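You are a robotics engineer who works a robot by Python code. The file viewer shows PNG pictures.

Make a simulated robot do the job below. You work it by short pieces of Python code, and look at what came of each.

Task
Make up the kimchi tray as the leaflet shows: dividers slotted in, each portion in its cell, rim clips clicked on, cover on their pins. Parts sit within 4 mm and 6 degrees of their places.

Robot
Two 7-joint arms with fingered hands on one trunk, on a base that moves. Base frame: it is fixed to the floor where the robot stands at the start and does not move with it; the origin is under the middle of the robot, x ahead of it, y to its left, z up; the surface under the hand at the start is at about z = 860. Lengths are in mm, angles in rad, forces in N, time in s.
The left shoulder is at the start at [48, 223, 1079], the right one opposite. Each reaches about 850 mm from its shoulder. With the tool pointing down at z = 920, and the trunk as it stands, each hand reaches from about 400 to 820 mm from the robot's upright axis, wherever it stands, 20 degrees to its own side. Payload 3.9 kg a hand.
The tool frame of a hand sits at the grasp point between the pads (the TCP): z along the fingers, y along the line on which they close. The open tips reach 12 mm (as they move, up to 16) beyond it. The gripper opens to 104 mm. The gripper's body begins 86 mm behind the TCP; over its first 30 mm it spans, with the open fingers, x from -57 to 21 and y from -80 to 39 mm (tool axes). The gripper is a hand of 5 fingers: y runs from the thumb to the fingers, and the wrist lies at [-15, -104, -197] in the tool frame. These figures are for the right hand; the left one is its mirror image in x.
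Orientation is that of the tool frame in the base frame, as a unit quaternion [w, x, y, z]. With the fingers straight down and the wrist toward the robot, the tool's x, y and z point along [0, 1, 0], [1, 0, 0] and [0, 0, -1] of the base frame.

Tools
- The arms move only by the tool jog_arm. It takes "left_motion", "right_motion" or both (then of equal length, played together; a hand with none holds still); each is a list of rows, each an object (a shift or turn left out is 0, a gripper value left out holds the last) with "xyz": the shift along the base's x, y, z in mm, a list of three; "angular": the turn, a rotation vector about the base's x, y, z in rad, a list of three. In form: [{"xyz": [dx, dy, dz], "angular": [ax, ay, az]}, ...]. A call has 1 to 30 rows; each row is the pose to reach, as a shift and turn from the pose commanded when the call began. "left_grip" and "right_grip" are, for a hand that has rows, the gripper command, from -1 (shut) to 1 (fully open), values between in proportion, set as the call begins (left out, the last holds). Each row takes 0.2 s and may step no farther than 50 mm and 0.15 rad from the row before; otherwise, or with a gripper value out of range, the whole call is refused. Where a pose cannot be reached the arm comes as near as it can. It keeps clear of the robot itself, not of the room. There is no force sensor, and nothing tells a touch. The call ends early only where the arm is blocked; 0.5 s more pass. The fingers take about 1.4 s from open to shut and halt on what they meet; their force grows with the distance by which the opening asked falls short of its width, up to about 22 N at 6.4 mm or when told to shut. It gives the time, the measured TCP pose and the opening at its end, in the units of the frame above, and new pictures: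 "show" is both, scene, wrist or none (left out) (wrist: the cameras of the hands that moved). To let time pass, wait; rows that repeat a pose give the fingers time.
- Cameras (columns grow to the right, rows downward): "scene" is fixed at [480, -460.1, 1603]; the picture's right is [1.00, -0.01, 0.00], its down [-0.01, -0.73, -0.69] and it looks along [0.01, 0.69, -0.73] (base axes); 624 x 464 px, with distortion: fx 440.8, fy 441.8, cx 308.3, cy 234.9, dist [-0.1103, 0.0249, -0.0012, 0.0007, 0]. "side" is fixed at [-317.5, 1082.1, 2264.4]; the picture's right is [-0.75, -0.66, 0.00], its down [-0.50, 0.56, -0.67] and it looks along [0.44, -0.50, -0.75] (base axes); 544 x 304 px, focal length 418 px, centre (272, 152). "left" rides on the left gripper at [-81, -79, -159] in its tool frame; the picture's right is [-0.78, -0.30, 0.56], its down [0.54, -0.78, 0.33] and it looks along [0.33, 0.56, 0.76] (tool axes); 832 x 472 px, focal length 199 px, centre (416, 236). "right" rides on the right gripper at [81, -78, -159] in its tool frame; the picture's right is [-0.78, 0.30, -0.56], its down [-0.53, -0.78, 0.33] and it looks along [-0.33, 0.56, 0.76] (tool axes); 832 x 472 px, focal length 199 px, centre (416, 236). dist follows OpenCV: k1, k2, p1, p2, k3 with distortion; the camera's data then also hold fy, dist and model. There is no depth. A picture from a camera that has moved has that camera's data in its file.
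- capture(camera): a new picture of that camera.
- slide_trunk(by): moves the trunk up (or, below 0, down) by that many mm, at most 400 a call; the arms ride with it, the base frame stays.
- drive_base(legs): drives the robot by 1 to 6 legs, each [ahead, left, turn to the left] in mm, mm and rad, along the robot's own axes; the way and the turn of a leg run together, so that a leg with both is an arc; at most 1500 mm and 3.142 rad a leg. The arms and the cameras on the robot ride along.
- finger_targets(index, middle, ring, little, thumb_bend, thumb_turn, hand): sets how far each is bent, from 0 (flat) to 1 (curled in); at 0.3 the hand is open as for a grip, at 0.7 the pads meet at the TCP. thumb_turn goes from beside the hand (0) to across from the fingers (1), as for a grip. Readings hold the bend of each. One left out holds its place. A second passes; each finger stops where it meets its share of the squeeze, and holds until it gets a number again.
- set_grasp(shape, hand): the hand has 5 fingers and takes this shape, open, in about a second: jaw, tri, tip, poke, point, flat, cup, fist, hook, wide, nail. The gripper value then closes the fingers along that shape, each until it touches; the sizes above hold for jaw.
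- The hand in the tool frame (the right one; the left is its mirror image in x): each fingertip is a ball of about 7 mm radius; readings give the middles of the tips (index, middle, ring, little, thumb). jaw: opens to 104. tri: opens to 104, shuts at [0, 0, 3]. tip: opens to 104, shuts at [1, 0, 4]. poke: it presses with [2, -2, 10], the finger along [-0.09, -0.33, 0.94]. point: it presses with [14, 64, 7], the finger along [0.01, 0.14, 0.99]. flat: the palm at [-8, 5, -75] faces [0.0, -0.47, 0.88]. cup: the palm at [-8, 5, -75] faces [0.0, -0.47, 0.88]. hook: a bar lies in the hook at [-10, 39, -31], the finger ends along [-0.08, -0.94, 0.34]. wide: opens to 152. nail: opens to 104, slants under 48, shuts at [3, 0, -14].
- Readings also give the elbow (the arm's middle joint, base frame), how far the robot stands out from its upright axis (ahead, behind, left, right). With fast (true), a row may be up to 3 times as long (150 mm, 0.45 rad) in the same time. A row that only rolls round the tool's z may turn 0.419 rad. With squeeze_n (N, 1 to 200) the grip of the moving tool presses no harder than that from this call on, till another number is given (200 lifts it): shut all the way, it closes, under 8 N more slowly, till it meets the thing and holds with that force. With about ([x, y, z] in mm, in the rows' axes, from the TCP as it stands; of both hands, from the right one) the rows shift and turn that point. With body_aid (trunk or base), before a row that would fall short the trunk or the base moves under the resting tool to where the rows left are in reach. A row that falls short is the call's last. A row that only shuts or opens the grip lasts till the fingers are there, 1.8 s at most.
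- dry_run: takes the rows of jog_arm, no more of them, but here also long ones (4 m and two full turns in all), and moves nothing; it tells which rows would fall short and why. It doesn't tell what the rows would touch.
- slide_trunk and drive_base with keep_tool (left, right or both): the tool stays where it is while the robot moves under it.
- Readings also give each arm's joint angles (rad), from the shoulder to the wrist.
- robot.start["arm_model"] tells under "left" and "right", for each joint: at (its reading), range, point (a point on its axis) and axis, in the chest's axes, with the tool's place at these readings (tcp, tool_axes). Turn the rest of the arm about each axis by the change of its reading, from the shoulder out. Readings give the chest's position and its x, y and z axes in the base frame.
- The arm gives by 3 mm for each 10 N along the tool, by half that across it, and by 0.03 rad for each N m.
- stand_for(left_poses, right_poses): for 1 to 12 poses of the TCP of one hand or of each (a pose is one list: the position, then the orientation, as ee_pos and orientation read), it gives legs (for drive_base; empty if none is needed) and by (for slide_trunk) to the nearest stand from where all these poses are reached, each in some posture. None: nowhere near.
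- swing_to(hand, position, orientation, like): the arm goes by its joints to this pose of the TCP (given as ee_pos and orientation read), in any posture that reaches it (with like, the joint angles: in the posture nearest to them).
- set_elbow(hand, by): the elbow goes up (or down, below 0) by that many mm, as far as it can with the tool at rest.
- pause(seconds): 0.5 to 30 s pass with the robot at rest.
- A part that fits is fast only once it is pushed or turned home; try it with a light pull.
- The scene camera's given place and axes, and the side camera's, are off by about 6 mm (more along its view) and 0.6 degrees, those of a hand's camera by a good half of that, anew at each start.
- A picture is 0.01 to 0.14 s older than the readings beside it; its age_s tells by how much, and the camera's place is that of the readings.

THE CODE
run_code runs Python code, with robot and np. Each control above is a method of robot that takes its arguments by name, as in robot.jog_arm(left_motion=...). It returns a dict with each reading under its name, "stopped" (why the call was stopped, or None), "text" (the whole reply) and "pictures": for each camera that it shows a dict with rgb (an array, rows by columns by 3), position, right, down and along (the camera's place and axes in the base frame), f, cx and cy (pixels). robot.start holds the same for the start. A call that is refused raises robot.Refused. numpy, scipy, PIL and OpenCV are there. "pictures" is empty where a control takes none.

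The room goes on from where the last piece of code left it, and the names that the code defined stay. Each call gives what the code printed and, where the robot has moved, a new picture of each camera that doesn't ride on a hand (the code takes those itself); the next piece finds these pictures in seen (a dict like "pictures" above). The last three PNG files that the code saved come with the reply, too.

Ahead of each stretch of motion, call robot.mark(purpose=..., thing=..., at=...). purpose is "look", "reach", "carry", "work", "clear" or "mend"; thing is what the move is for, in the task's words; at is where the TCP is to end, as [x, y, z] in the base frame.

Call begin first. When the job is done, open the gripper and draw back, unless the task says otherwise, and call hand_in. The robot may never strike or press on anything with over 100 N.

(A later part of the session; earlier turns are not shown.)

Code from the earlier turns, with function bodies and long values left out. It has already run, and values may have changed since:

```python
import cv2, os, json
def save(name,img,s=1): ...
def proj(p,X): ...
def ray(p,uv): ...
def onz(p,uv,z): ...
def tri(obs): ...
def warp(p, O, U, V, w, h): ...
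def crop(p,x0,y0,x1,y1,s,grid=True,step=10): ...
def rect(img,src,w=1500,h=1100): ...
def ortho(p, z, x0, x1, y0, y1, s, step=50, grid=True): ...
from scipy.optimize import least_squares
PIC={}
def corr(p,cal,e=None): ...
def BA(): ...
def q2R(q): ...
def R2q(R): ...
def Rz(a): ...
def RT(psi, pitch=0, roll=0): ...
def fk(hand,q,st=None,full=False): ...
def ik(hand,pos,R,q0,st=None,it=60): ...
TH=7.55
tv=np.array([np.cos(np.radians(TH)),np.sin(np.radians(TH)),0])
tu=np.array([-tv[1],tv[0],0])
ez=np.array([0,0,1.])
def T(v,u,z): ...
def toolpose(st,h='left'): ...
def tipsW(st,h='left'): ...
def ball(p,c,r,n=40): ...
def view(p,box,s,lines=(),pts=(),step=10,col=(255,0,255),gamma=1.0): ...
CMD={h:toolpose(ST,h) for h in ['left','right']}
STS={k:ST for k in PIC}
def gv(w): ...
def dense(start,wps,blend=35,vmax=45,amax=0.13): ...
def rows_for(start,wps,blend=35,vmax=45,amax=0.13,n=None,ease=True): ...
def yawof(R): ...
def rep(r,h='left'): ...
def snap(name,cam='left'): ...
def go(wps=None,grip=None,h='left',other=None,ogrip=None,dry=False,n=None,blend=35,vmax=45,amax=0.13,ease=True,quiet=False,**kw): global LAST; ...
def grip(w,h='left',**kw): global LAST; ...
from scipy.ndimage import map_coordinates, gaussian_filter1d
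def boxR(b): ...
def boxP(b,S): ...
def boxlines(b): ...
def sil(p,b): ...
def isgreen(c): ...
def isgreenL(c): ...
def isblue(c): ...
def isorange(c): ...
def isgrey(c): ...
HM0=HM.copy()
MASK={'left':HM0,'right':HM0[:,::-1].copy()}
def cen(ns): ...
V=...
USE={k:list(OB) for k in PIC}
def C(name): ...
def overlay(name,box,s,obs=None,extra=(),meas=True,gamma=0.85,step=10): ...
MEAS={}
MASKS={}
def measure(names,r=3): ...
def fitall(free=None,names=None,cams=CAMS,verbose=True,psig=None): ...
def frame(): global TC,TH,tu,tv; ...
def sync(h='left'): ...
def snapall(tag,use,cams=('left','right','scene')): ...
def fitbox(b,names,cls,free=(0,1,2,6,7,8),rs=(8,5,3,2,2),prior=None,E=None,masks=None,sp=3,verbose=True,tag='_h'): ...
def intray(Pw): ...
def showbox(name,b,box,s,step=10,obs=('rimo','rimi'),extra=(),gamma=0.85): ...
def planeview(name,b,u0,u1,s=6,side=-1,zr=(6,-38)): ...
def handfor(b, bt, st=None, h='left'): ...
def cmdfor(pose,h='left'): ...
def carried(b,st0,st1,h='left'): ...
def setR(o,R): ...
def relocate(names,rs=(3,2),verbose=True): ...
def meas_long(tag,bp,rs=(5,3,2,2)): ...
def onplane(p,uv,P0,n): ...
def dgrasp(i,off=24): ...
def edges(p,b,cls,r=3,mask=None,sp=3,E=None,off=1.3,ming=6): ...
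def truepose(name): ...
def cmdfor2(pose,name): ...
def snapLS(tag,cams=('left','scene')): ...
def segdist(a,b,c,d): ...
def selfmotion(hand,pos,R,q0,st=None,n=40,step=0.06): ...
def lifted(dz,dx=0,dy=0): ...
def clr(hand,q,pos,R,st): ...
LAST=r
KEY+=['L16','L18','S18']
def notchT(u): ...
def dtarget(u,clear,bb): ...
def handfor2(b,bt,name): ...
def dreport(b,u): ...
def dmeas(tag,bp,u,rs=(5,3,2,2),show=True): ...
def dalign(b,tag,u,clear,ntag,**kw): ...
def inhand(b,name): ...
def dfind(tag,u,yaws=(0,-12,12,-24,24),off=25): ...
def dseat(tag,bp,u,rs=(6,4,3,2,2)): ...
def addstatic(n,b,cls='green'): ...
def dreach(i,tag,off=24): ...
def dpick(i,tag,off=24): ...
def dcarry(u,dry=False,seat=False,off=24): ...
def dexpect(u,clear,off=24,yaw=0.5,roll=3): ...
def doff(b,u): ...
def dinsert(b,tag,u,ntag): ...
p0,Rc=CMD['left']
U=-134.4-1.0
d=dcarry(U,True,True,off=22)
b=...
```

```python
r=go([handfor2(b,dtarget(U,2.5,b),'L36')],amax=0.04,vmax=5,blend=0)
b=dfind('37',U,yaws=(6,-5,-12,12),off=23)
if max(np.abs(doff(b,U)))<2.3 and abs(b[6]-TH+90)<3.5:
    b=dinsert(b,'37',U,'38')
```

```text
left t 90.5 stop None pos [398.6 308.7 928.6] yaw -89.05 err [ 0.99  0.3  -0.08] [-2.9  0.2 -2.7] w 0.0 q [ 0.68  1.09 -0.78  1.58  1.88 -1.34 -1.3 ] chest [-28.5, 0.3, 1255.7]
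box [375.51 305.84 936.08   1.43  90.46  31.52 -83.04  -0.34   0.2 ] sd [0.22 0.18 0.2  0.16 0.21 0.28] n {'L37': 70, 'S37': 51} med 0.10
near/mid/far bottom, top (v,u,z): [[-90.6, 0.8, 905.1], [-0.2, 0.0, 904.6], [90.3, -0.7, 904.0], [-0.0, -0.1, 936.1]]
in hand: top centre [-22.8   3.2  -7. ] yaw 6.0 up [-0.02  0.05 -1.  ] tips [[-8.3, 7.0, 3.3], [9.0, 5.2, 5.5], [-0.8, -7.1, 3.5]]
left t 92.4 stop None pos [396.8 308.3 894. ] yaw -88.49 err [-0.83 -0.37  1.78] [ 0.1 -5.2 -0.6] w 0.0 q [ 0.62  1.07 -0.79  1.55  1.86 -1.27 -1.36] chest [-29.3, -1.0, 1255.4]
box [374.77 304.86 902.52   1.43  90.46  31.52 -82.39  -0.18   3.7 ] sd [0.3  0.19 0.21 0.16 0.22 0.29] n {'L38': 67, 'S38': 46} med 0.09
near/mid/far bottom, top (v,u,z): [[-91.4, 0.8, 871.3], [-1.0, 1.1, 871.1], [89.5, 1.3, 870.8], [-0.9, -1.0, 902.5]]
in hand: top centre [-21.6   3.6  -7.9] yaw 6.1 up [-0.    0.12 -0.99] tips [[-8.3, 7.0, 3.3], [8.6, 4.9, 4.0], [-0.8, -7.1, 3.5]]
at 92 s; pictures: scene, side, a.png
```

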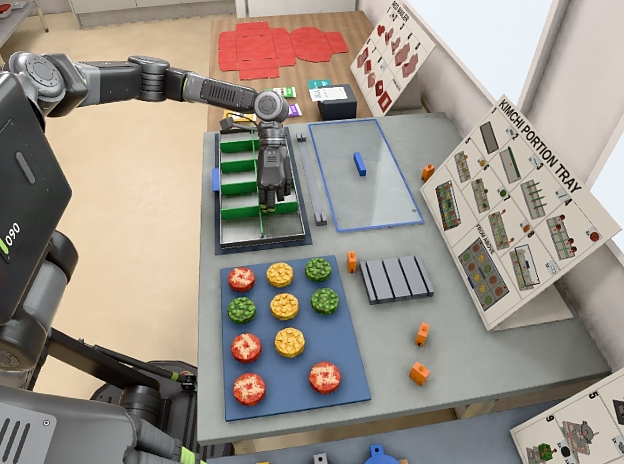

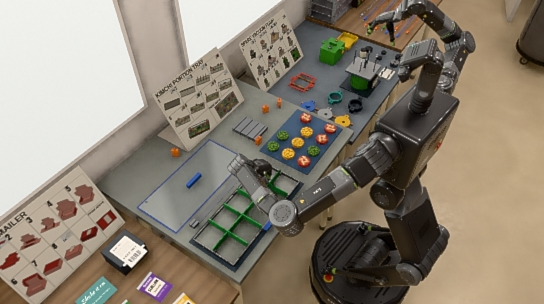

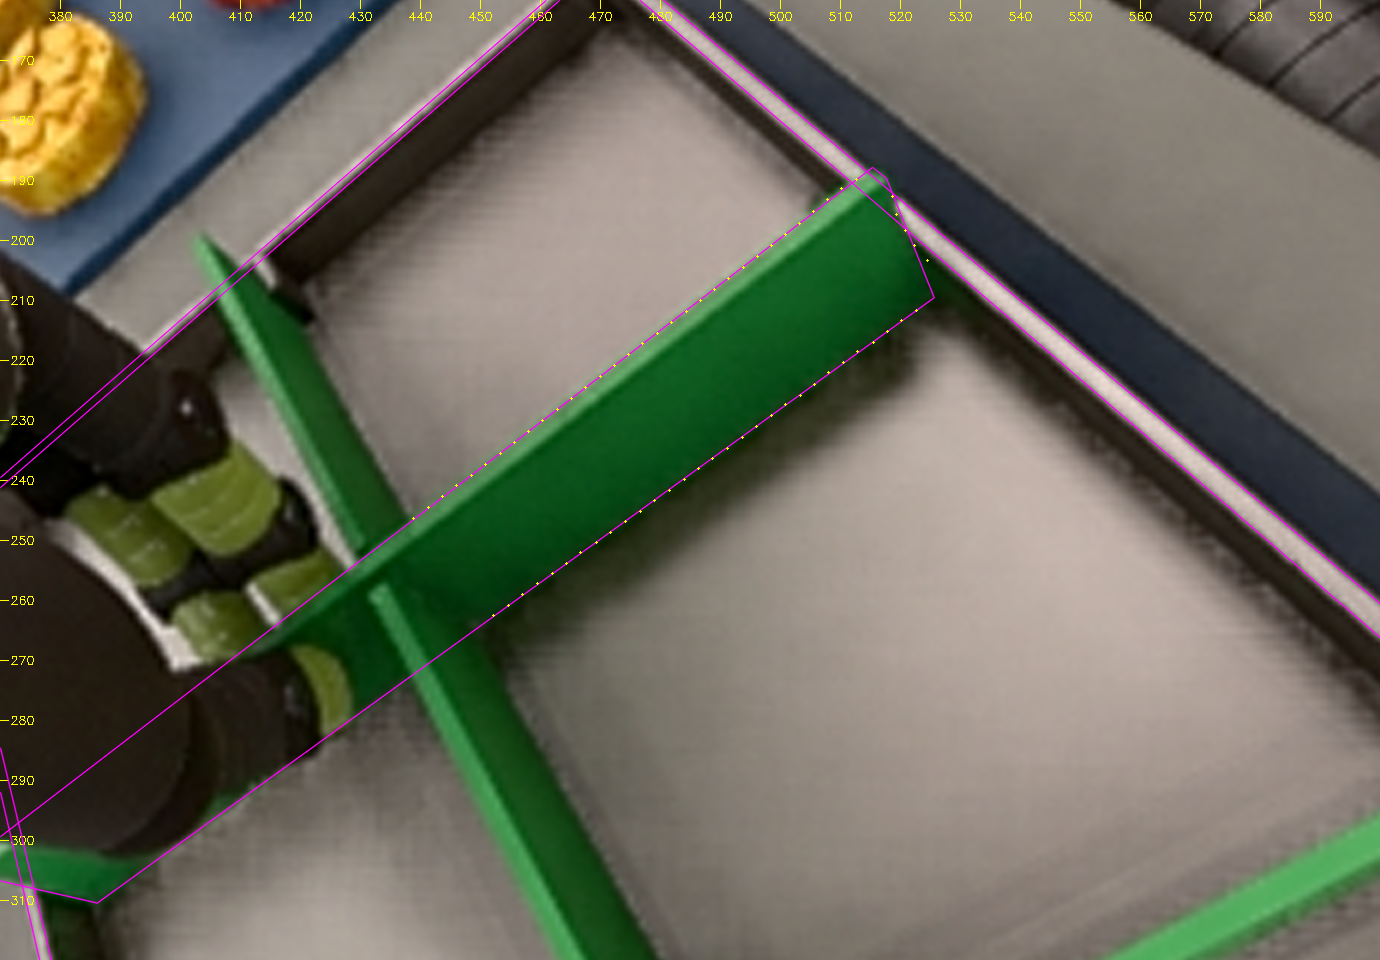

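```python
robot.mark(purpose='clear',thing='cross divider',at=(toolpose(LAST)[0]+ez*50).tolist())
r=grip(24)
b=dseat('39',b,U);addstatic('x4',b)
KEY+=['L21','L23','L25','L27','L29','L30','L32','L34','L35','L37','L39','S39']
for rr in [3,2]:
    measure(KEY,rr);fitall(names=KEY,verbose=rr==2)
frame()
# portions: cylinder silhouette fit
def cylsil(p,c,n=72):
    # c=[x,y,ztop,r,h]; returns (angle, level) of silhouette points
    a=np.linspace(0,2*np.pi,n,endpoint=False);nr=np.stack([np.cos(a),np.sin(a),0*a],1)
    P=np.array([c[0],c[1],c[2]])+c[3]*nr
    front=((p['position']-P)*nr).sum(1)>0
    return a,front.astype(float)
def cylP(c,a,l,bev=1.2): return np.stack([c[0]+(c[3]-bev*0.4)*np.cos(a),c[1]+(c[3]-bev*0.4)*np.sin(a),c[2]-l*c[4]+bev*0.4*(2*l-1)],-1)
PCH={'R':np.array([1,-.5,-.5]),'Y':np.array([.5,.5,-1]),'G':np.array([0,1,-1.])}
def cyledges(p,c,col,r,mask=None):
    img=p['rgb'].astype(np.float32);H,W=img.shape[:2];ch=img@PCH[col]
    a,l=cylsil(p,c);Pw=cylP(c,a,l)
    if ((Pw-p['position'])@p['along']).min()<30: return a[:0],l[:0],np.zeros((0,2)),np.zeros((0,2))
    uv=proj(p,Pw);tg=proj(p,cylP(c,a+1e-3,l))-uv;tg/=np.linalg.norm(tg,axis=1)[:,None];n=np.stack([-tg[:,1],tg[:,0]],1)
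    n*=np.sign(((uv-proj(p,np.array([c[0],c[1],c[2]-c[4]/2])))*n).sum(1))[:,None]
    ok=(uv[:,0]>6)&(uv[:,0]<W-7)&(uv[:,1]>6)&(uv[:,1]<H-7)&(np.roll(l,2)==l)&(np.roll(l,-2)==l)
    a,l,uv,n=a[ok],l[ok],uv[ok],n[ok]
    if mask is not None and len(a):
        ok=mask[uv[:,1].astype(int),uv[:,0].astype(int)]==0;a,l,uv,n=a[ok],l[ok],uv[ok],n[ok]
    if not len(a): return a,l,uv,n
    ts=np.arange(-r-3,r+3.01,0.25);Q=uv[:,None]+ts[None,:,None]*n[:,None]
    pr=map_coordinates(ch,[Q[...,1],Q[...,0]],order=1,mode='nearest');g=-gaussian_filter1d(pr,2.4,axis=1,order=1)*4
    ci,co=np.roll(pr,7,1),np.roll(pr,-8,1)
    good=(ci>18)&(co<np.maximum(0.4*ci,12))&(g>=np.roll(g,1,1))&(g>np.roll(g,-1,1))&(np.abs(ts)<=r)&(g>5)
    sc=np.where(good,g*np.exp(-(ts/(1.5*r))**2),-1);j=sc.argmax(1);ok=sc[np.arange(len(j)),j]>0
    return a[ok],l[ok],(uv+ts[j][:,None]*n)[ok],n[ok]
def fitcyl(c,col,names,free=(0,1,2,3),rs=(5,3,2.5),prior=(10,10,5,3,3),zb=None,verbose=True):
    c=np.array(c,float);free=list(free);c0=c.copy();pc={k:C(k) for k in names};prior=np.array(prior,float)[free]
    def mk(x):
        cc=c.copy();cc[free]=x
        if zb is not None: cc[4]=cc[2]-zb
        return cc
    for r_ in rs:
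        ms={k:cyledges(pc[k],c,col,r_,MASKS.get(k,MASK.get(PIC[k][0]))) for k in names}
        def f(x):
            cc=mk(x);return np.concatenate([((proj(pc[k],cylP(cc,a,l))-M)*N).sum(1)/0.8 for k,(a,l,M,N) in ms.items() if len(a)]+[(x-c0[free])/prior])
        s=least_squares(f,c[free],loss='cauchy',f_scale=1.5);c=mk(s.x)
    for k in names: MEAS[(k,'_c')]=ms[k]
    if verbose: print(col,c,'n',[len(ms[k][0]) for k in names],'med %.2f'%(np.median(np.abs(s.fun))*0.8))
    return c
def cyllines(c):
    a=np.linspace(0,2*np.pi,60);return [cylP(c,a,0*a,0),cylP(c,a,0*a+1,0)]
POR={}
for n,uv in dict(R1=(241,277),Y1=(279.5,273),G1=(318,268),G2=(241,308.5),Y2=(284,304.5),G3=(324.5,299),R2=(246,346),Y3=(289.5,341),R3=(249,387),R4=(324.5,375.5)).items():
    q=onz(C('scene0'),uv,886)
    POR[n]=fitcyl([q[0],q[1],888,27,18],n[0],['scene0','left0','right0','S39','L14','L35','L36','side0'],zb=V['bz'])
L=[l for c in POR.values() for l in cyllines(c)]
save('a.png',view(C('right0'),(200,200,440,400),6,L));save('b.png',view(C('left0'),(560,10,832,290),5,L,step=20))
```

```text
left t 94.1 stop None pos [396.4 307.9 892.4] yaw -88.61 err [-1.23 -0.77  0.18] [ 2.1 -3.2 -2.7] w 23.3 q [ 0.62  1.06 -0.79  1.54  1.85 -1.27 -1.36] chest [-27.9, -0.1, 1255.0]
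tips [[-7.9, 19.0, 4.0], [8.5, 19.2, 3.8], [25.0, -7.4, -55.4], [35.8, -7.5, -63.7], [0.3, -19.9, 3.0]]
box [374.63 305.17 902.47   1.43  90.46  31.52 -82.59  -0.16   2.89] sd [0.28 0.19 0.22 0.16 0.22 0.28] n {'L39': 69, 'S39': 43} med 0.08
near/mid/far bottom, top (v,u,z): [[-91.5, 1.0, 871.2], [-1.1, 0.9, 871.0], [89.4, 0.9, 870.7], [-1.0, -0.7, 902.5]]
in hand: top centre [-22.    1.7  -9.2] yaw 6.0 up [-0.01  0.1  -0.99] tips [[-7.9, 19.0, 4.0], [8.5, 19.2, 3.8], [0.3, -19.9, 3.0]]
zt=863.19(0.28) th=7.47(0.03) tx=357.59(0.15) ty=439.15(0.16) tz=884.46(0.26) tv=94.83(0.07) tu=227.20(0.17) tw=2.55(0.02) mx=357.49(0.15) my=439.14(0.17) mz=864.11(0.28) mv=110.08(0.09) mu=239.88(0.18) mth=7.45(0.03) bx=443.30(0.26) by=-1.85(0.35) bz=869.41(0.30) bv=124.95(0.11) bu=164.53(0.17) bth=7.76(0.03) cx=629.72(0.28) cy=487.81(0.21) cz=866.35(0.30) cv=106.32(0.14) cu=227.54(0.18) cth=7.51(0.05) Lx=496.79(0.41) Ly=456.08(1.72) Lz=898.84(0.73) Lu=221.71(1.79) Lth=7.44(0.05) dt=1.46(0.04) dh=31.43(0.19) dz=899.23(0.31) du=90.55(0.14) dth=7.33(0.04) d1x=614.70(0.26) d1y=100.26(0.32) d2x=650.66(0.28) d2y=104.82(0.35) d3x=686.26(0.30) d3y=109.55(0.36) d4x=721.73(0.35) d4y=114.17(0.40) kv=7.42(0.05) ku=13.71(0.07) kz=900.27(0.31) k1x=578.39(0.25) k1y=146.47(0.29) k1th=3.86(0.50) k2x=695.58(0.34) k2y=-32.40(0.38) k2th=-24.61(0.55) k3x=675.92(0.36) k3y=-110.84(0.45) k3th=42.77(0.34) k4x=803.48(0.71) k4y=440.65(0.41) k4th=-56.32(1.37) Tx=358.52(0.20) Ty=439.06(0.42) Tz=899.48(0.50) Tth=7.46(0.03)
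left [ 1.02  1.97 -4.28] [-3.74 -0.91  1.07] sd [0.24 0.19 0.28 0.39 0.46 0.43]
right [ 2.22 -0.83  2.62] [ 1.26 -5.92  1.73] sd [0.83 0.8  0.76 1.38 1.75 1.28]
scene [-0.88 -4.78  8.61] [-1.81  0.36  6.77] sd [1.02 0.8  0.84 0.73 0.96 0.79]
side [-0.26 -0.22  8.17] [-4.21  8.27  0.48] sd [3.05 3.43 2.28 1.88 1.73 1.51]
scene0 752 med 0.17 [0. 0. 0. 0. 0. 0.]
side0 352 med 0.20 [0. 0. 0. 0. 0. 0.]
left0 933 med 0.15 [-0.02 -0.12  1.04 -0.32 -0.71  0.13]
right0 944 med 0.08 [ 0.17 -0.14 -0.03  0.26  0.07  0.06]
L1 793 med 0.11 [-0.15 -0.46  0.32  0.48 -0.27 -0.77]
L2 767 med 0.11 [ 0.2  -0.98  1.51 -1.25 -0.48  0.73]
L3 619 med 0.10 [-0.34  0.15 -0.25 -0.05  0.69  0.36]
L4 794 med 0.12 [ 0.08  0.52 -0.28  0.29  0.1   0.4 ]
L5 713 med 0.12 [ 0.57  0.41 -0.2  -0.    0.32 -0.36]
L7 734 med 0.13 [ 0.11  0.47 -0.86  0.37 -0.18  0.08]
L8 721 med 0.13 [-0.18 -0.85  0.6  -0.9   0.29  0.  ]
L9 724 med 0.17 [-0.82  0.47 -1.45  1.01  0.22  0.59]
L13 782 med 0.15 [-0.36 -0.07 -0.07 -0.09  0.38  1.73]
L14 1093 med 0.13 [-0.55 -0.33 -0.58 -0.51  0.92  1.16]
S14 805 med 0.17 [0. 0. 0. 0. 0. 0.]
D14 371 med 0.23 [0. 0. 0. 0. 0. 0.]
L15 499 med 0.19 [ 1.11  0.13 -0.92 -0.24 -0.33 -0.46]
L16 400 med 0.13 [ 0.35 -0.5  -0.39 -0.06 -0.43 -0.13]
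L18 701 med 0.13 [ 0.38 -0.21  0.48  0.53 -0.76 -0.61]
S18 755 med 0.17 [0. 0. 0. 0. 0. 0.]
L21 652 med 0.10 [ 0.32 -0.02  0.03  0.16 -0.1  -0.92]
L23 734 med 0.12 [-0.39 -0.07  0.34 -0.62 -0.69 -0.76]
L25 503 med 0.19 [-0.09  0.45  0.26  0.7  -0.4   1.38]
L27 729 med 0.15 [-0.45  0.33 -0.42  0.03 -0.06 -1.38]
L29 807 med 0.14 [ 0.6   0.11 -0.48 -0.26 -0.86 -0.43]
L30 395 med 0.14 [-0.84 -0.25  0.26 -0.48  0.36  0.65]
L32 759 med 0.11 [-0.6   0.35  1.35 -0.3  -0.25 -1.09]
L34 808 med 0.13 [-0.48 -0.84 -0.75 -0.4   0.46 -0.51]
L35 367 med 0.15 [ 0.08  0.33  0.31 -0.41 -0.42  0.13]
L37 696 med 0.14 [ 0.37  0.37 -0.28  0.23  0.4  -0.25]
L39 703 med 0.19 [ 0.81 -1.02  0.42  0.81  0.14  0.54]
S39 688 med 0.17 [0. 0. 0. 0. 0. 0.]
R [348.07 105.89 889.45  26.49  20.04] n [64, 64, 72, 64, 0, 0, 64, 64] med 0.50
Y [427.3  116.69 889.15  26.13  19.74] n [64, 64, 64, 64, 49, 0, 58, 64] med 0.49
G [506.56 127.74 889.28  25.83  19.87] n [64, 63, 64, 64, 64, 64, 0, 23] med 0.27
G [354.56  29.87 889.76  25.84  20.35] n [64, 37, 64, 64, 0, 0, 50, 64] med 0.48
Y [438.18  37.85 889.6   25.97  20.19] n [64, 64, 64, 64, 0, 17, 42, 64] med 0.26
G [517.45  48.51 888.31  26.33  18.9 ] n [64, 64, 64, 64, 55, 64, 42, 64] med 0.50
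R [369.63 -52.24 890.96  25.73  21.55] n [64, 0, 64, 64, 0, 0, 45, 64] med 0.26
Y [449.18 -41.32 889.67  25.84  20.26] n [64, 49, 64, 64, 0, 13, 47, 64] med 0.26
R [ 380.19 -131.22  890.28   25.98   20.87] n [64, 0, 46, 64, 0, 0, 42, 64] med 0.26
R [ 510.41 -112.16  889.9    25.72   20.49] n [64, 44, 0, 64, 0, 0, 52, 64] med 0.25
at 94 s; pictures: scene, side, a.png, b.png
```

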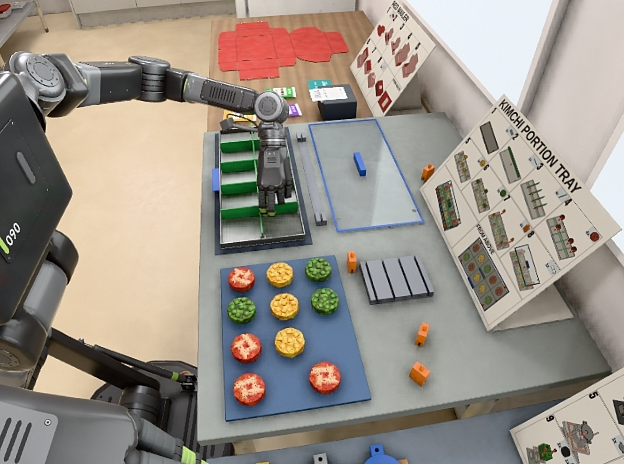

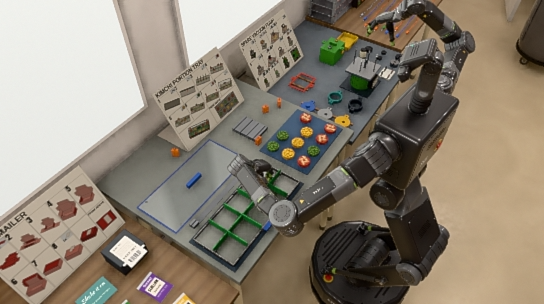

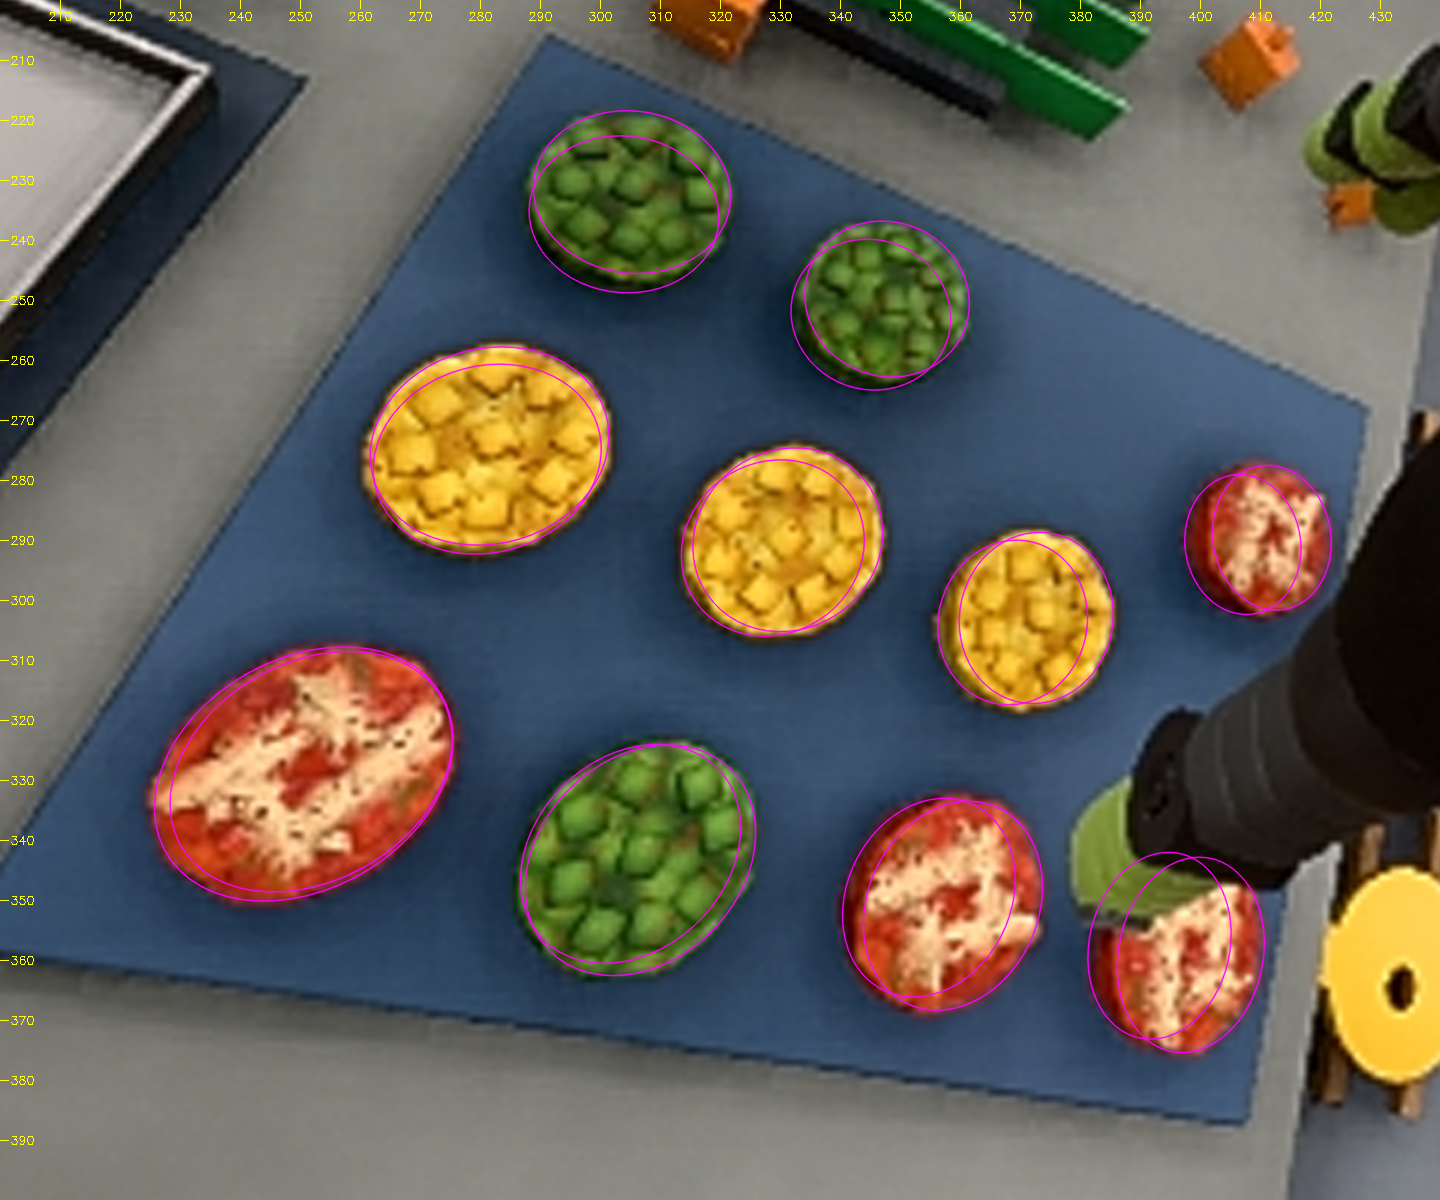

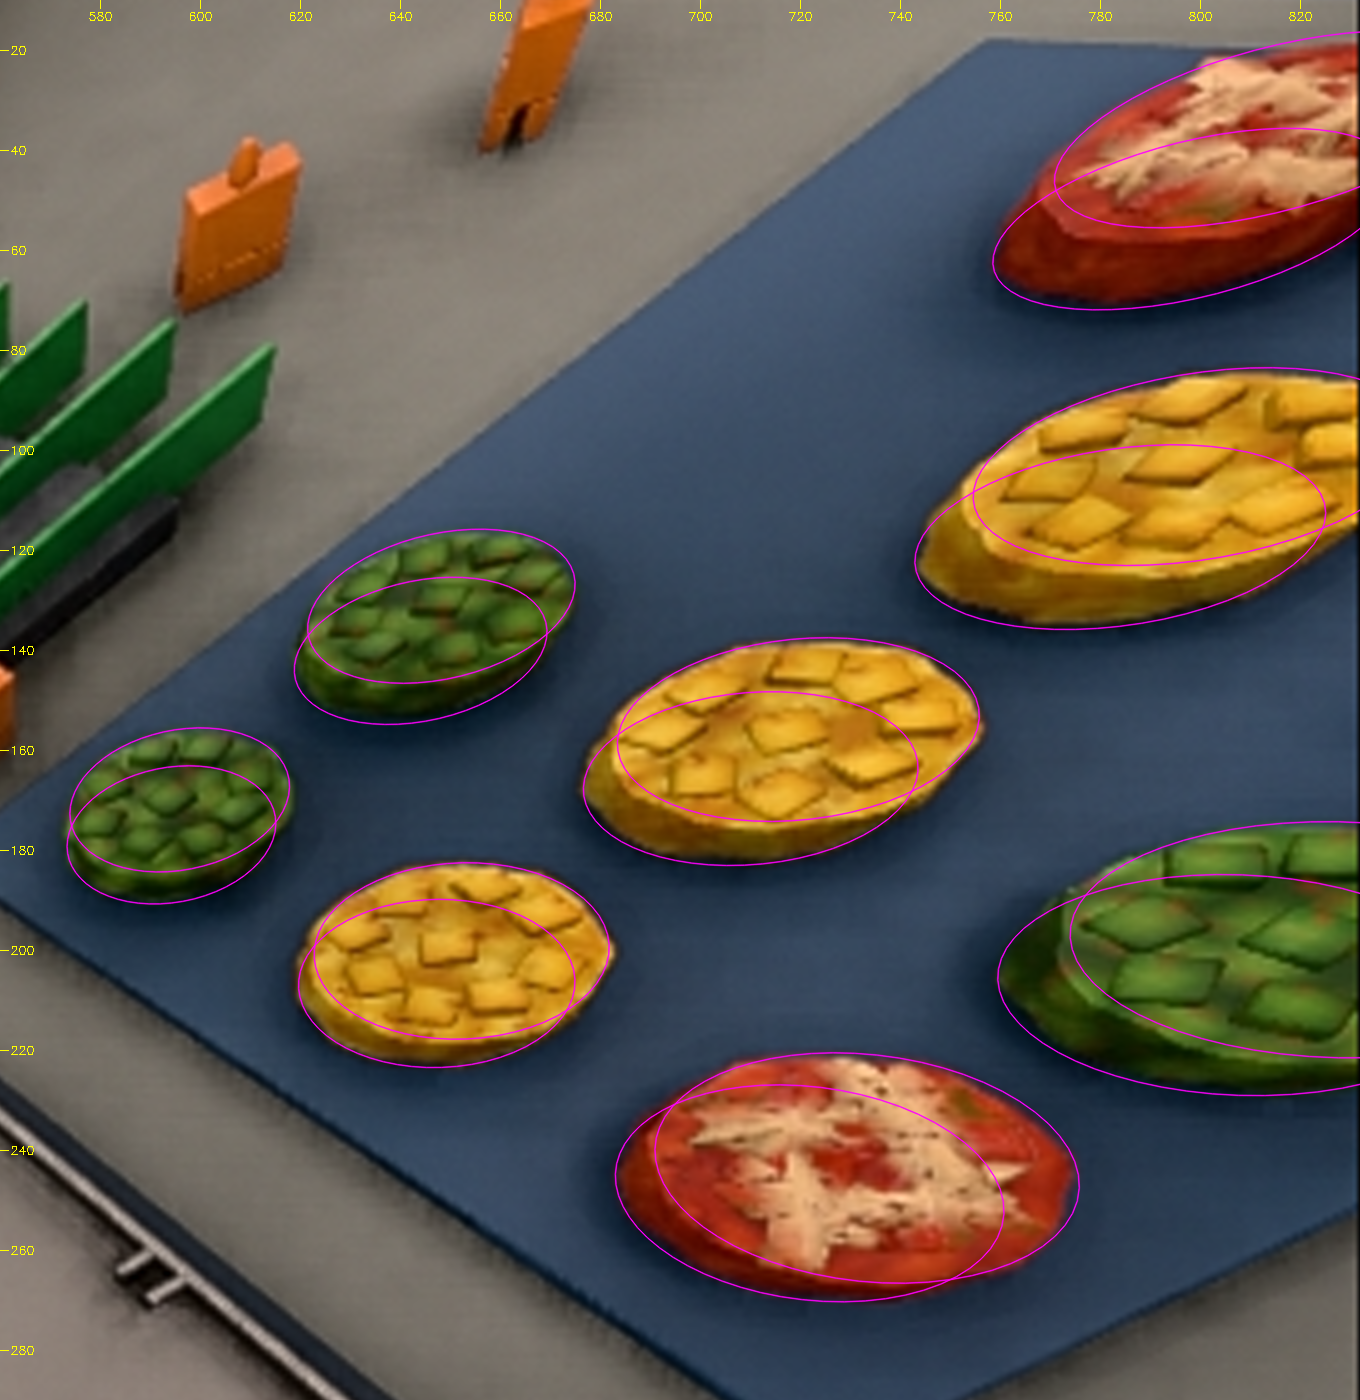

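```python
GZ=886.0
def preach(n,psi,lift=52,opening=66):
    c=POR[n];R=RT(psi);g=np.array([c[0],c[1],GZ])-0.5*R[:,1];p0,Rc=CMD['left']
    wl=[(p0+ez*lift,Rc),(g+ez*lift,R),(g,R)]
    d=robot.dry_run(left_motion=rows_for(CMD['left'],wl,22))
    if 'every row is in reach' not in d['text']: print(d['text']);return False
    robot.mark(purpose='reach',thing={'R':'red','Y':'yellow','G':'green'}[n[0]]+' portion',at=g.tolist())
    r=go(wl,grip=opening,blend=22)
    return not r['stopped']
if preach('R4',TH-36):
    snapLS('40');MASKS['L40']=HM0;relocate(['L40'],(4,2))
    r=grip(0,squeeze_n=8)
    snapLS('41');MASKS['L41']=HM0;relocate(['L41'],(4,2))
    snap('D41','side');USE['D41']=[]
    a=[view(C(k),(300,290,370,400),9,[ball(C(k),c,7) for c in tipsW(STS[k])[[0,1,4]]]+cyllines(POR['R4'])) for k in ['S40','S41']]
    save('a.png',np.hstack(a))
    a=[view(C(k),(340,190,490,350),5,[ball(C(k),c,7) for c in tipsW(STS[k])[[0,1,4]]]+cyllines(POR['R4'])) for k in ['L40','L41']]
    save('b.png',np.hstack(a))
```

```text
left t 98.2 stop None pos [ 509.6 -111.9  885.5] yaw -28.82 err [-0.37  0.02 -0.5 ] [-0.   0.  -5.1] w 68.2 q [ 0.89  0.02 -1.14  1.32  0.44 -1.17  0.63] chest [-28.9, -3.0, 1256.1]

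L40 159 med 0.08 [ 1.17  0.36  0.25  0.35 -0.8  -0.54]
left t 99.5 stop None pos [ 510.1 -111.5  886.3] yaw -28.82 err [0.13 0.42 0.3 ] [-0.   0.  -5.1] w 48.5 q [ 0.89  0.02 -1.14  1.32  0.44 -1.17  0.63] chest [-28.8, -3.0, 1256.1]
tips [[-9.5, 28.8, 4.1], [9.2, 29.8, 3.4], [24.2, -7.6, -55.5], [35.9, -7.9, -61.8], [0.9, -35.5, 2.8]]

L41 159 med 0.07 [-0.68  0.26  0.79  0.27  0.22 -0.25]
at 99 s; pictures: scene, side, a.png, b.png
```

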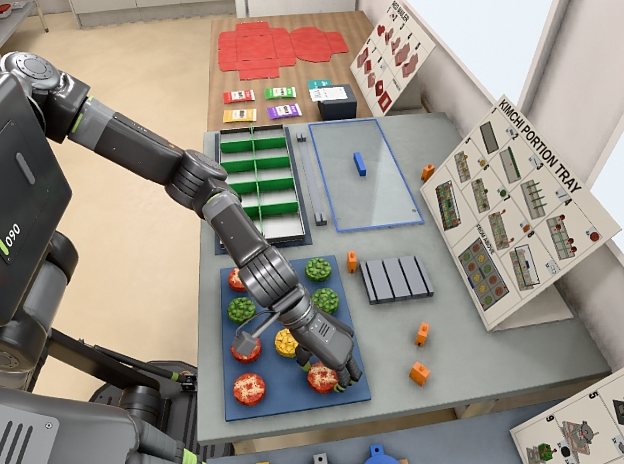

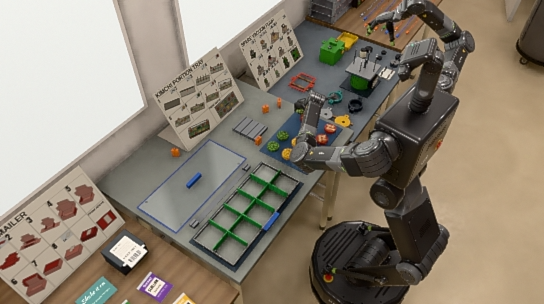

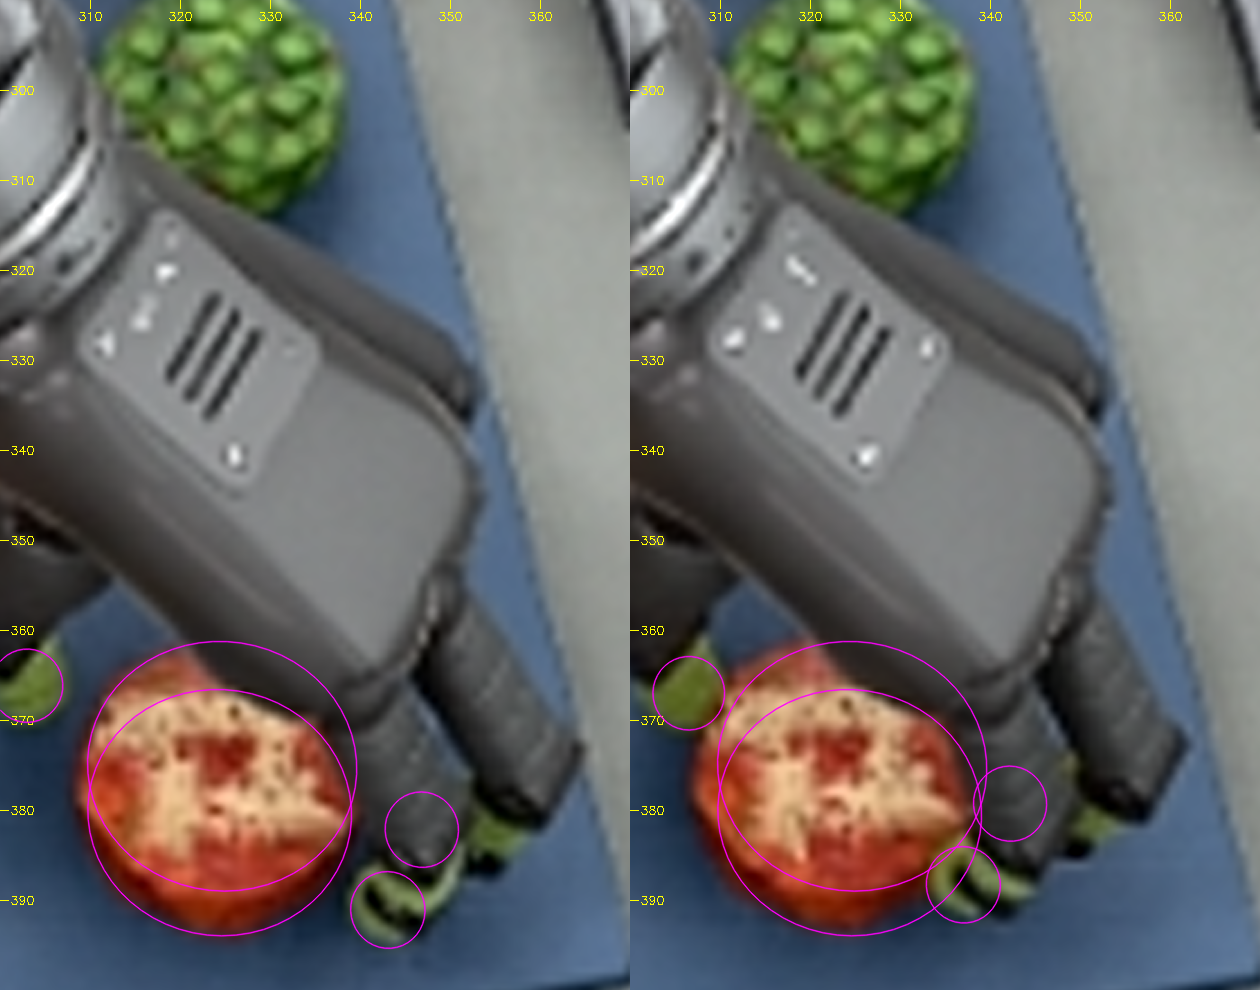

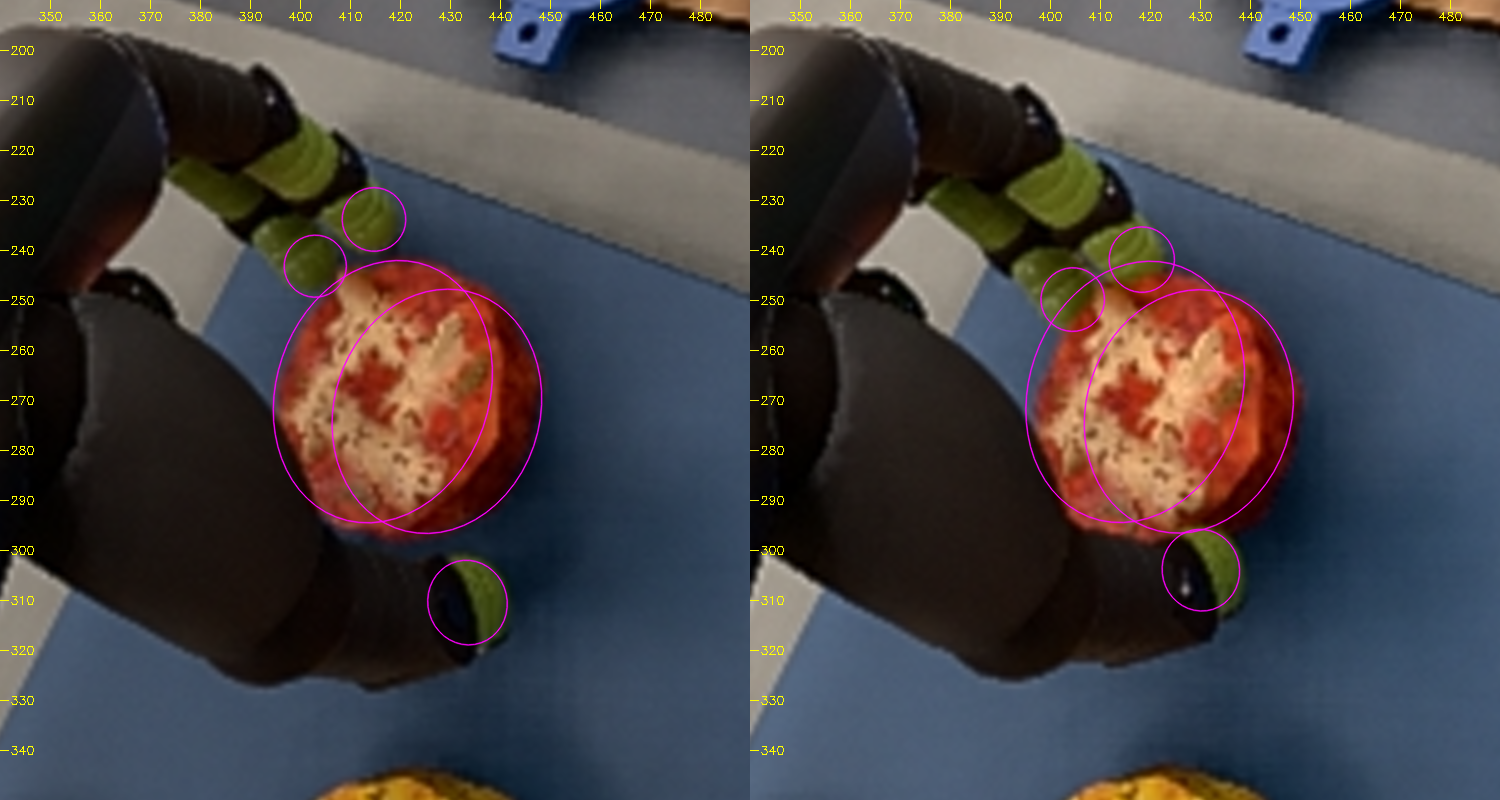

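```python
tp,tR=truepose('L41');p=C('L41')
def intool(uv,x): return tR.T@(onplane(p,uv,tp+x*tR[:,0],tR[:,0])-tp)
print('index PIP',intool((397,213),-16),'outer',intool((395,207.5),-13),'DIP',intool((411.5,227),-15),'outer',intool((411,220),-11))
print('thumb IP',intool((427,307),-8),'outer',intool((430,317.5),-4),'link',intool((414,322.5),-4),intool((393,326),-5))
# side view of the hand in earlier scene pictures
def toolplane(name,sname,x,s=6):
    tp,tR=truepose(name)
    im=warp(C(sname),tp+tR@np.array([x,-70,-90]),tR[:,1]/s,tR[:,2]/s,140*s,105*s).copy()
    for y in range(-60,70,10):
        for z in range(-80,20,10): cv2.drawMarker(im,((y+70)*s,(z+90)*s),(0,255,255),cv2.MARKER_CROSS,5,1)
        cv2.putText(im,str(y),((y+70)*s-10,12),0,0.4,(255,255,0),1)
    for z in range(-80,20,10): cv2.putText(im,str(z),(0,(z+90)*s),0,0.4,(255,255,0),1)
    return im
save('a.png',np.hstack([toolplane('L41','L41',-9),toolplane('L41','L41',0)]))
```

```text
index PIP [-16.    45.56 -32.77] outer [-13.    59.04 -27.29] DIP [-15.    39.19 -10.41] outer [-11.    59.73   4.03]
thumb IP [ -8.  -42.9 -20.7] outer [ -4.   -49.31 -14.04] link [ -4.   -53.11 -38.27] [ -5.   -55.43 -62.5 ]
at 99 s; pictures: a.png
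```

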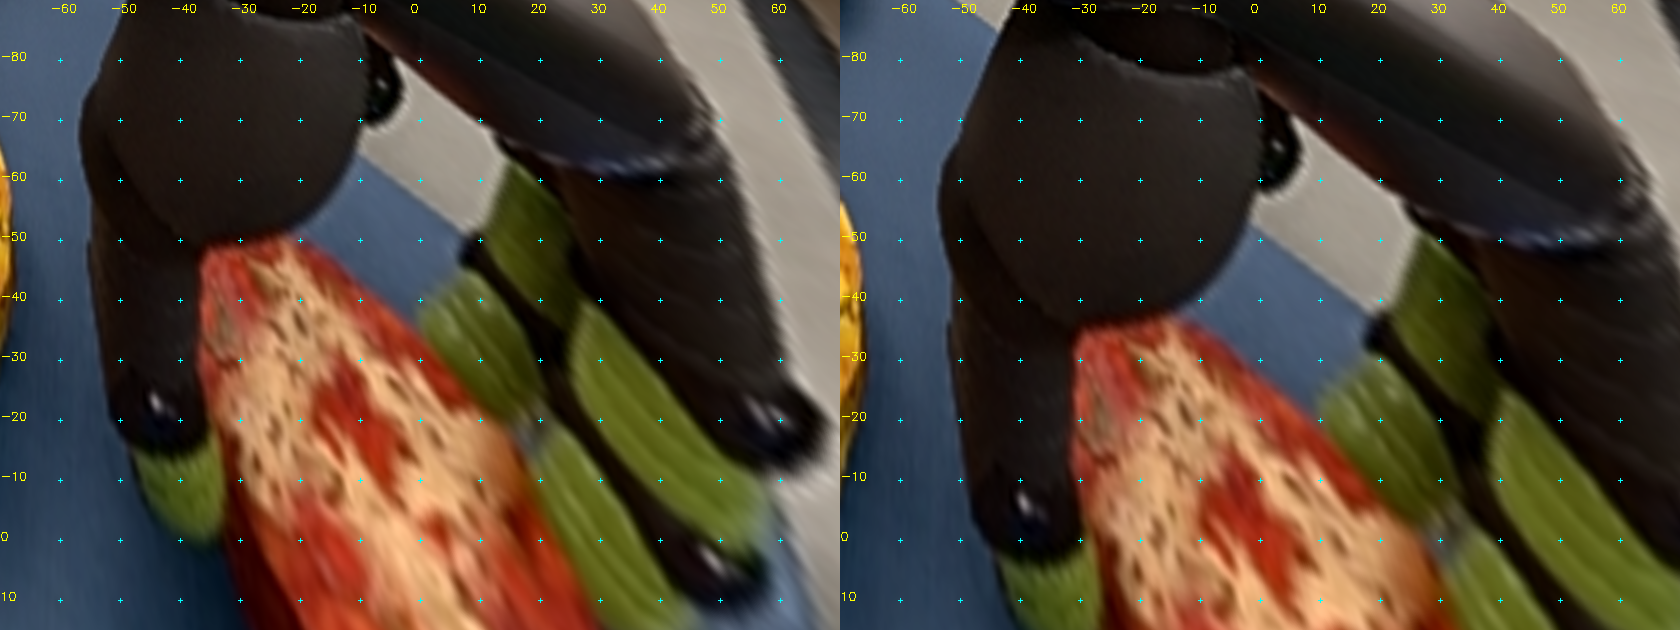

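```python
FZ=lambda: V['tz']-14.7
def cellc(row,k): return T(row*46.8,k*89.7,FZ())
def pcarry(n,row,k,psi,tag,cin=(0,-2.3),stop=30):
    R=RT(psi);c=cellc(row,k);g=c+ez*(GZ-V['bz'])-R[:,0]*cin[0]-R[:,1]*cin[1];p0,Rc=CMD['left']
    wl=[(p0+ez*58,Rc),(g+ez*58,R),(g+ez*stop,R)]
    d=robot.dry_run(left_motion=rows_for(CMD['left'],wl+[(g,R)],20))
    if 'every row is in reach' not in d['text']: print(d['text']);return None
    robot.mark(purpose='carry',thing={'R':'red','Y':'yellow','G':'green'}[n[0]]+' portion',at=g.tolist())
    r=go(wl,blend=20)
    return pmeas(n,row,k,tag,cin)
def pmeas(n,row,k,tag,cin=(0,-2.3),c0=None):
    snapLS(tag);MASKS['L'+tag]=HMP;relocate(['L'+tag],(4,2),verbose=False)
    tp,tR=truepose('L'+tag)
    if c0 is None:
        q=tp+tR[:,0]*cin[0]+tR[:,1]*cin[1];c0=[q[0],q[1],tp[2]-GZ+V['bz']+20.3,26.0,20.3]
    c=fitcyl(c0,n[0],['L'+tag,'S'+tag],free=(0,1,2),prior=(4,4,1.0,1,1),rs=(5,3,2.5))
    e=c[:3]-cellc(row,k);print('off cell v,u: %.1f %.1f  bottom above floor %.1f'%(e@tv,e@tu,e[2]-20.3),'in hand',tR.T@(c[:3]-tp),'w',LAST['left_gripper_width'])
    p=C('L'+tag);im=view(p,(340,180,540,370),5,cyllines(c)+[[cellc(row,k)-5*tv,cellc(row,k)+5*tv],[cellc(row,k)-5*tu,cellc(row,k)+5*tu]])
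    for m in MEAS[('L'+tag,'_c')][2]: cv2.circle(im,(int(round((m[0]-340)*5)),int(round((m[1]-180)*5))),2,(255,255,0),-1)
    save('a.png',im)
    return c
HMP=np.zeros((472,832),np.uint8)
cv2.fillPoly(HMP,[np.int32([[0,285],[135,275],[160,262],[232,262],[335,190],[372,190],[412,212],[426,240],[420,249],[400,258],[392,250],[375,243],[392,262],[402,282],[408,294],[436,292],[443,305],[436,322],[395,330],[350,305],[332,340],[300,372],[262,435],[232,472],[0,472]])],1)
c=pcarry('R4',1,-2,TH-33,'42')
```

```text
left t 103.1 stop None pos [428.4 264.3 914.5] yaw -25.58 err [-1.01 -2.07 -1.85] [-2.1  3.4 -0.9] w 45.8 q [ 0.56  1.12 -0.83  2.    0.93 -0.92  0.36] chest [-30.0, -0.7, 1255.5]
R [426.83 264.2  919.71  26.    20.3 ] n [28, 59] med 0.50
off cell v,u: -0.9 -3.1  bottom above floor 29.6 in hand [-0.59 -1.29 -4.08] w 45.8
at 103 s; pictures: scene, side, a.png
```

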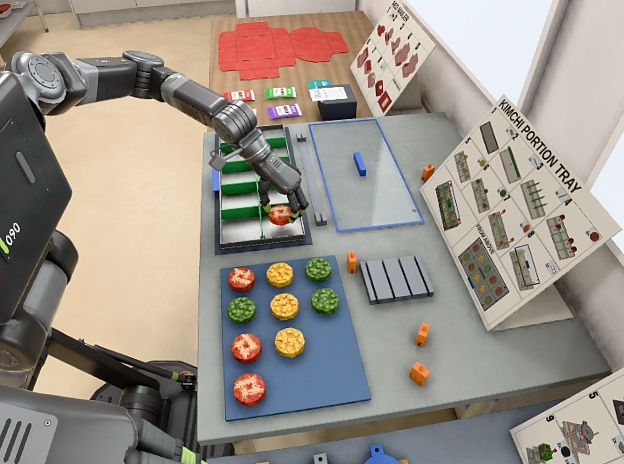

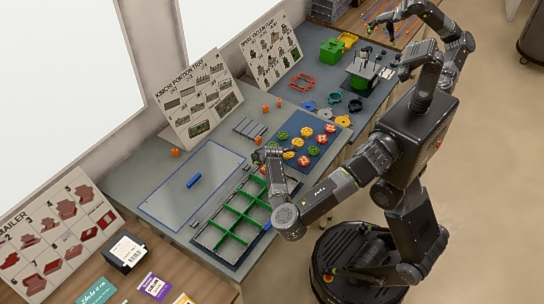

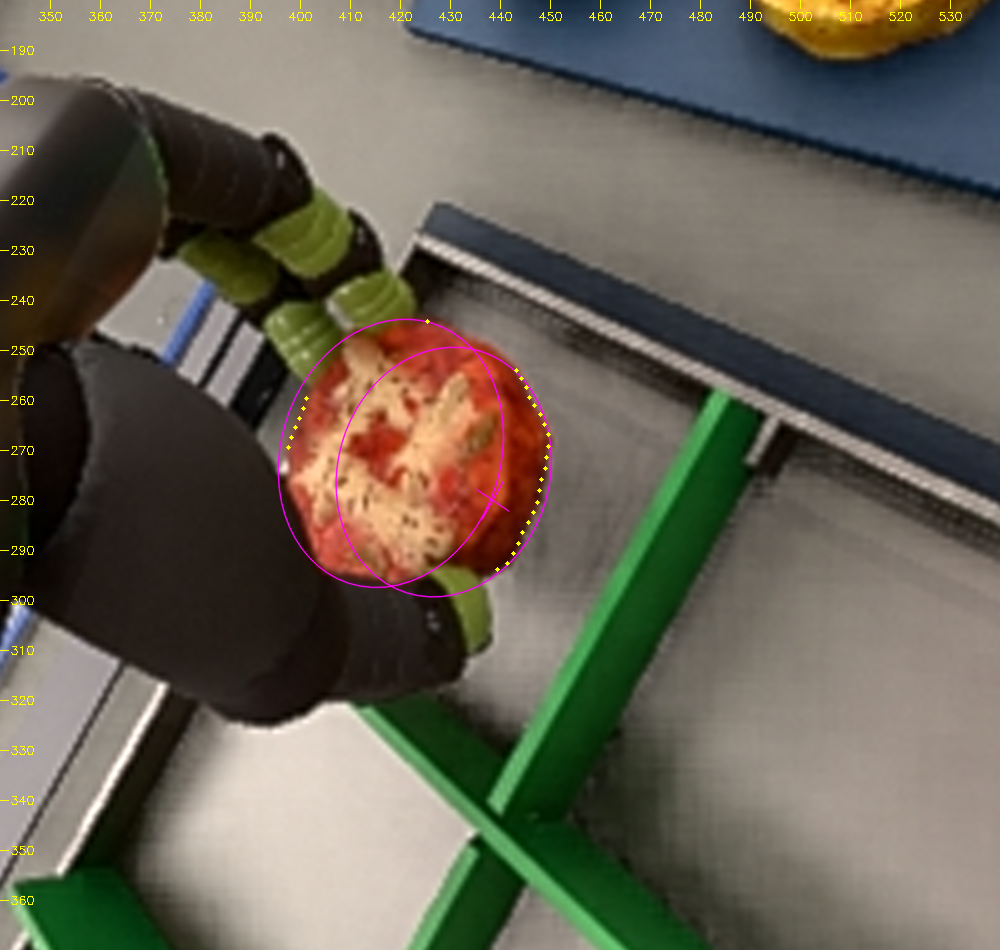

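```python
def pplace(n,c,row,k,tag,rel=56):
    t=cellc(row,k);d=t-c[:3];d[2]=0;p0,Rc=CMD['left'];dz=c[2]-20.3-FZ()+0.5
    r=go([(p0+d-ez*8,Rc),(p0+d-ez*dz,Rc)],vmax=12,blend=4)
    robot.mark(purpose='clear',thing={'R':'red','Y':'yellow','G':'green'}[n[0]]+' portion',at=(toolpose(LAST)[0]+ez*52).tolist())
    r=grip(rel)
    c=pmeas(n,row,k,tag,c0=[t[0],t[1],FZ()+20.3,26,20.3]);PLACED[n]=(c,row,k)
    return c
PLACED={}
c=pplace('R4',c,1,-2,'43')
save('b.png',crop(C('S43'),230,150,330,250,9))
```

```text
left t 104.3 stop None pos [430.7 270.6 886. ] yaw -25.58 err [ 0.78  1.07 -0.2 ] [-2.1  3.4 -0.9] w 45.8 q [ 0.52  1.1  -0.85  1.94  0.9  -0.86  0.33] chest [-30.1, -0.6, 1255.5]
left t 105.6 stop None pos [430.4 269.6 887.4] yaw -25.58 err [0.48 0.07 1.2 ] [-2.1  3.4 -0.9] w 56.1 q [ 0.52  1.1  -0.85  1.94  0.9  -0.86  0.33] chest [-30.5, -0.7, 1255.5]
tips [[-8.6, 34.2, 3.8], [8.8, 34.0, 4.6], [25.3, -6.0, -60.8], [36.4, -6.4, -68.5], [0.3, -36.9, 3.1]]
R [427.71 269.84 890.07  26.    20.3 ] n [29, 61] med 0.27
off cell v,u: 0.7 2.4  bottom above floor 0.0 in hand [-0.99 -2.65 -3.17] w 56.1
at 106 s; pictures: scene, side, a.png, b.png
```

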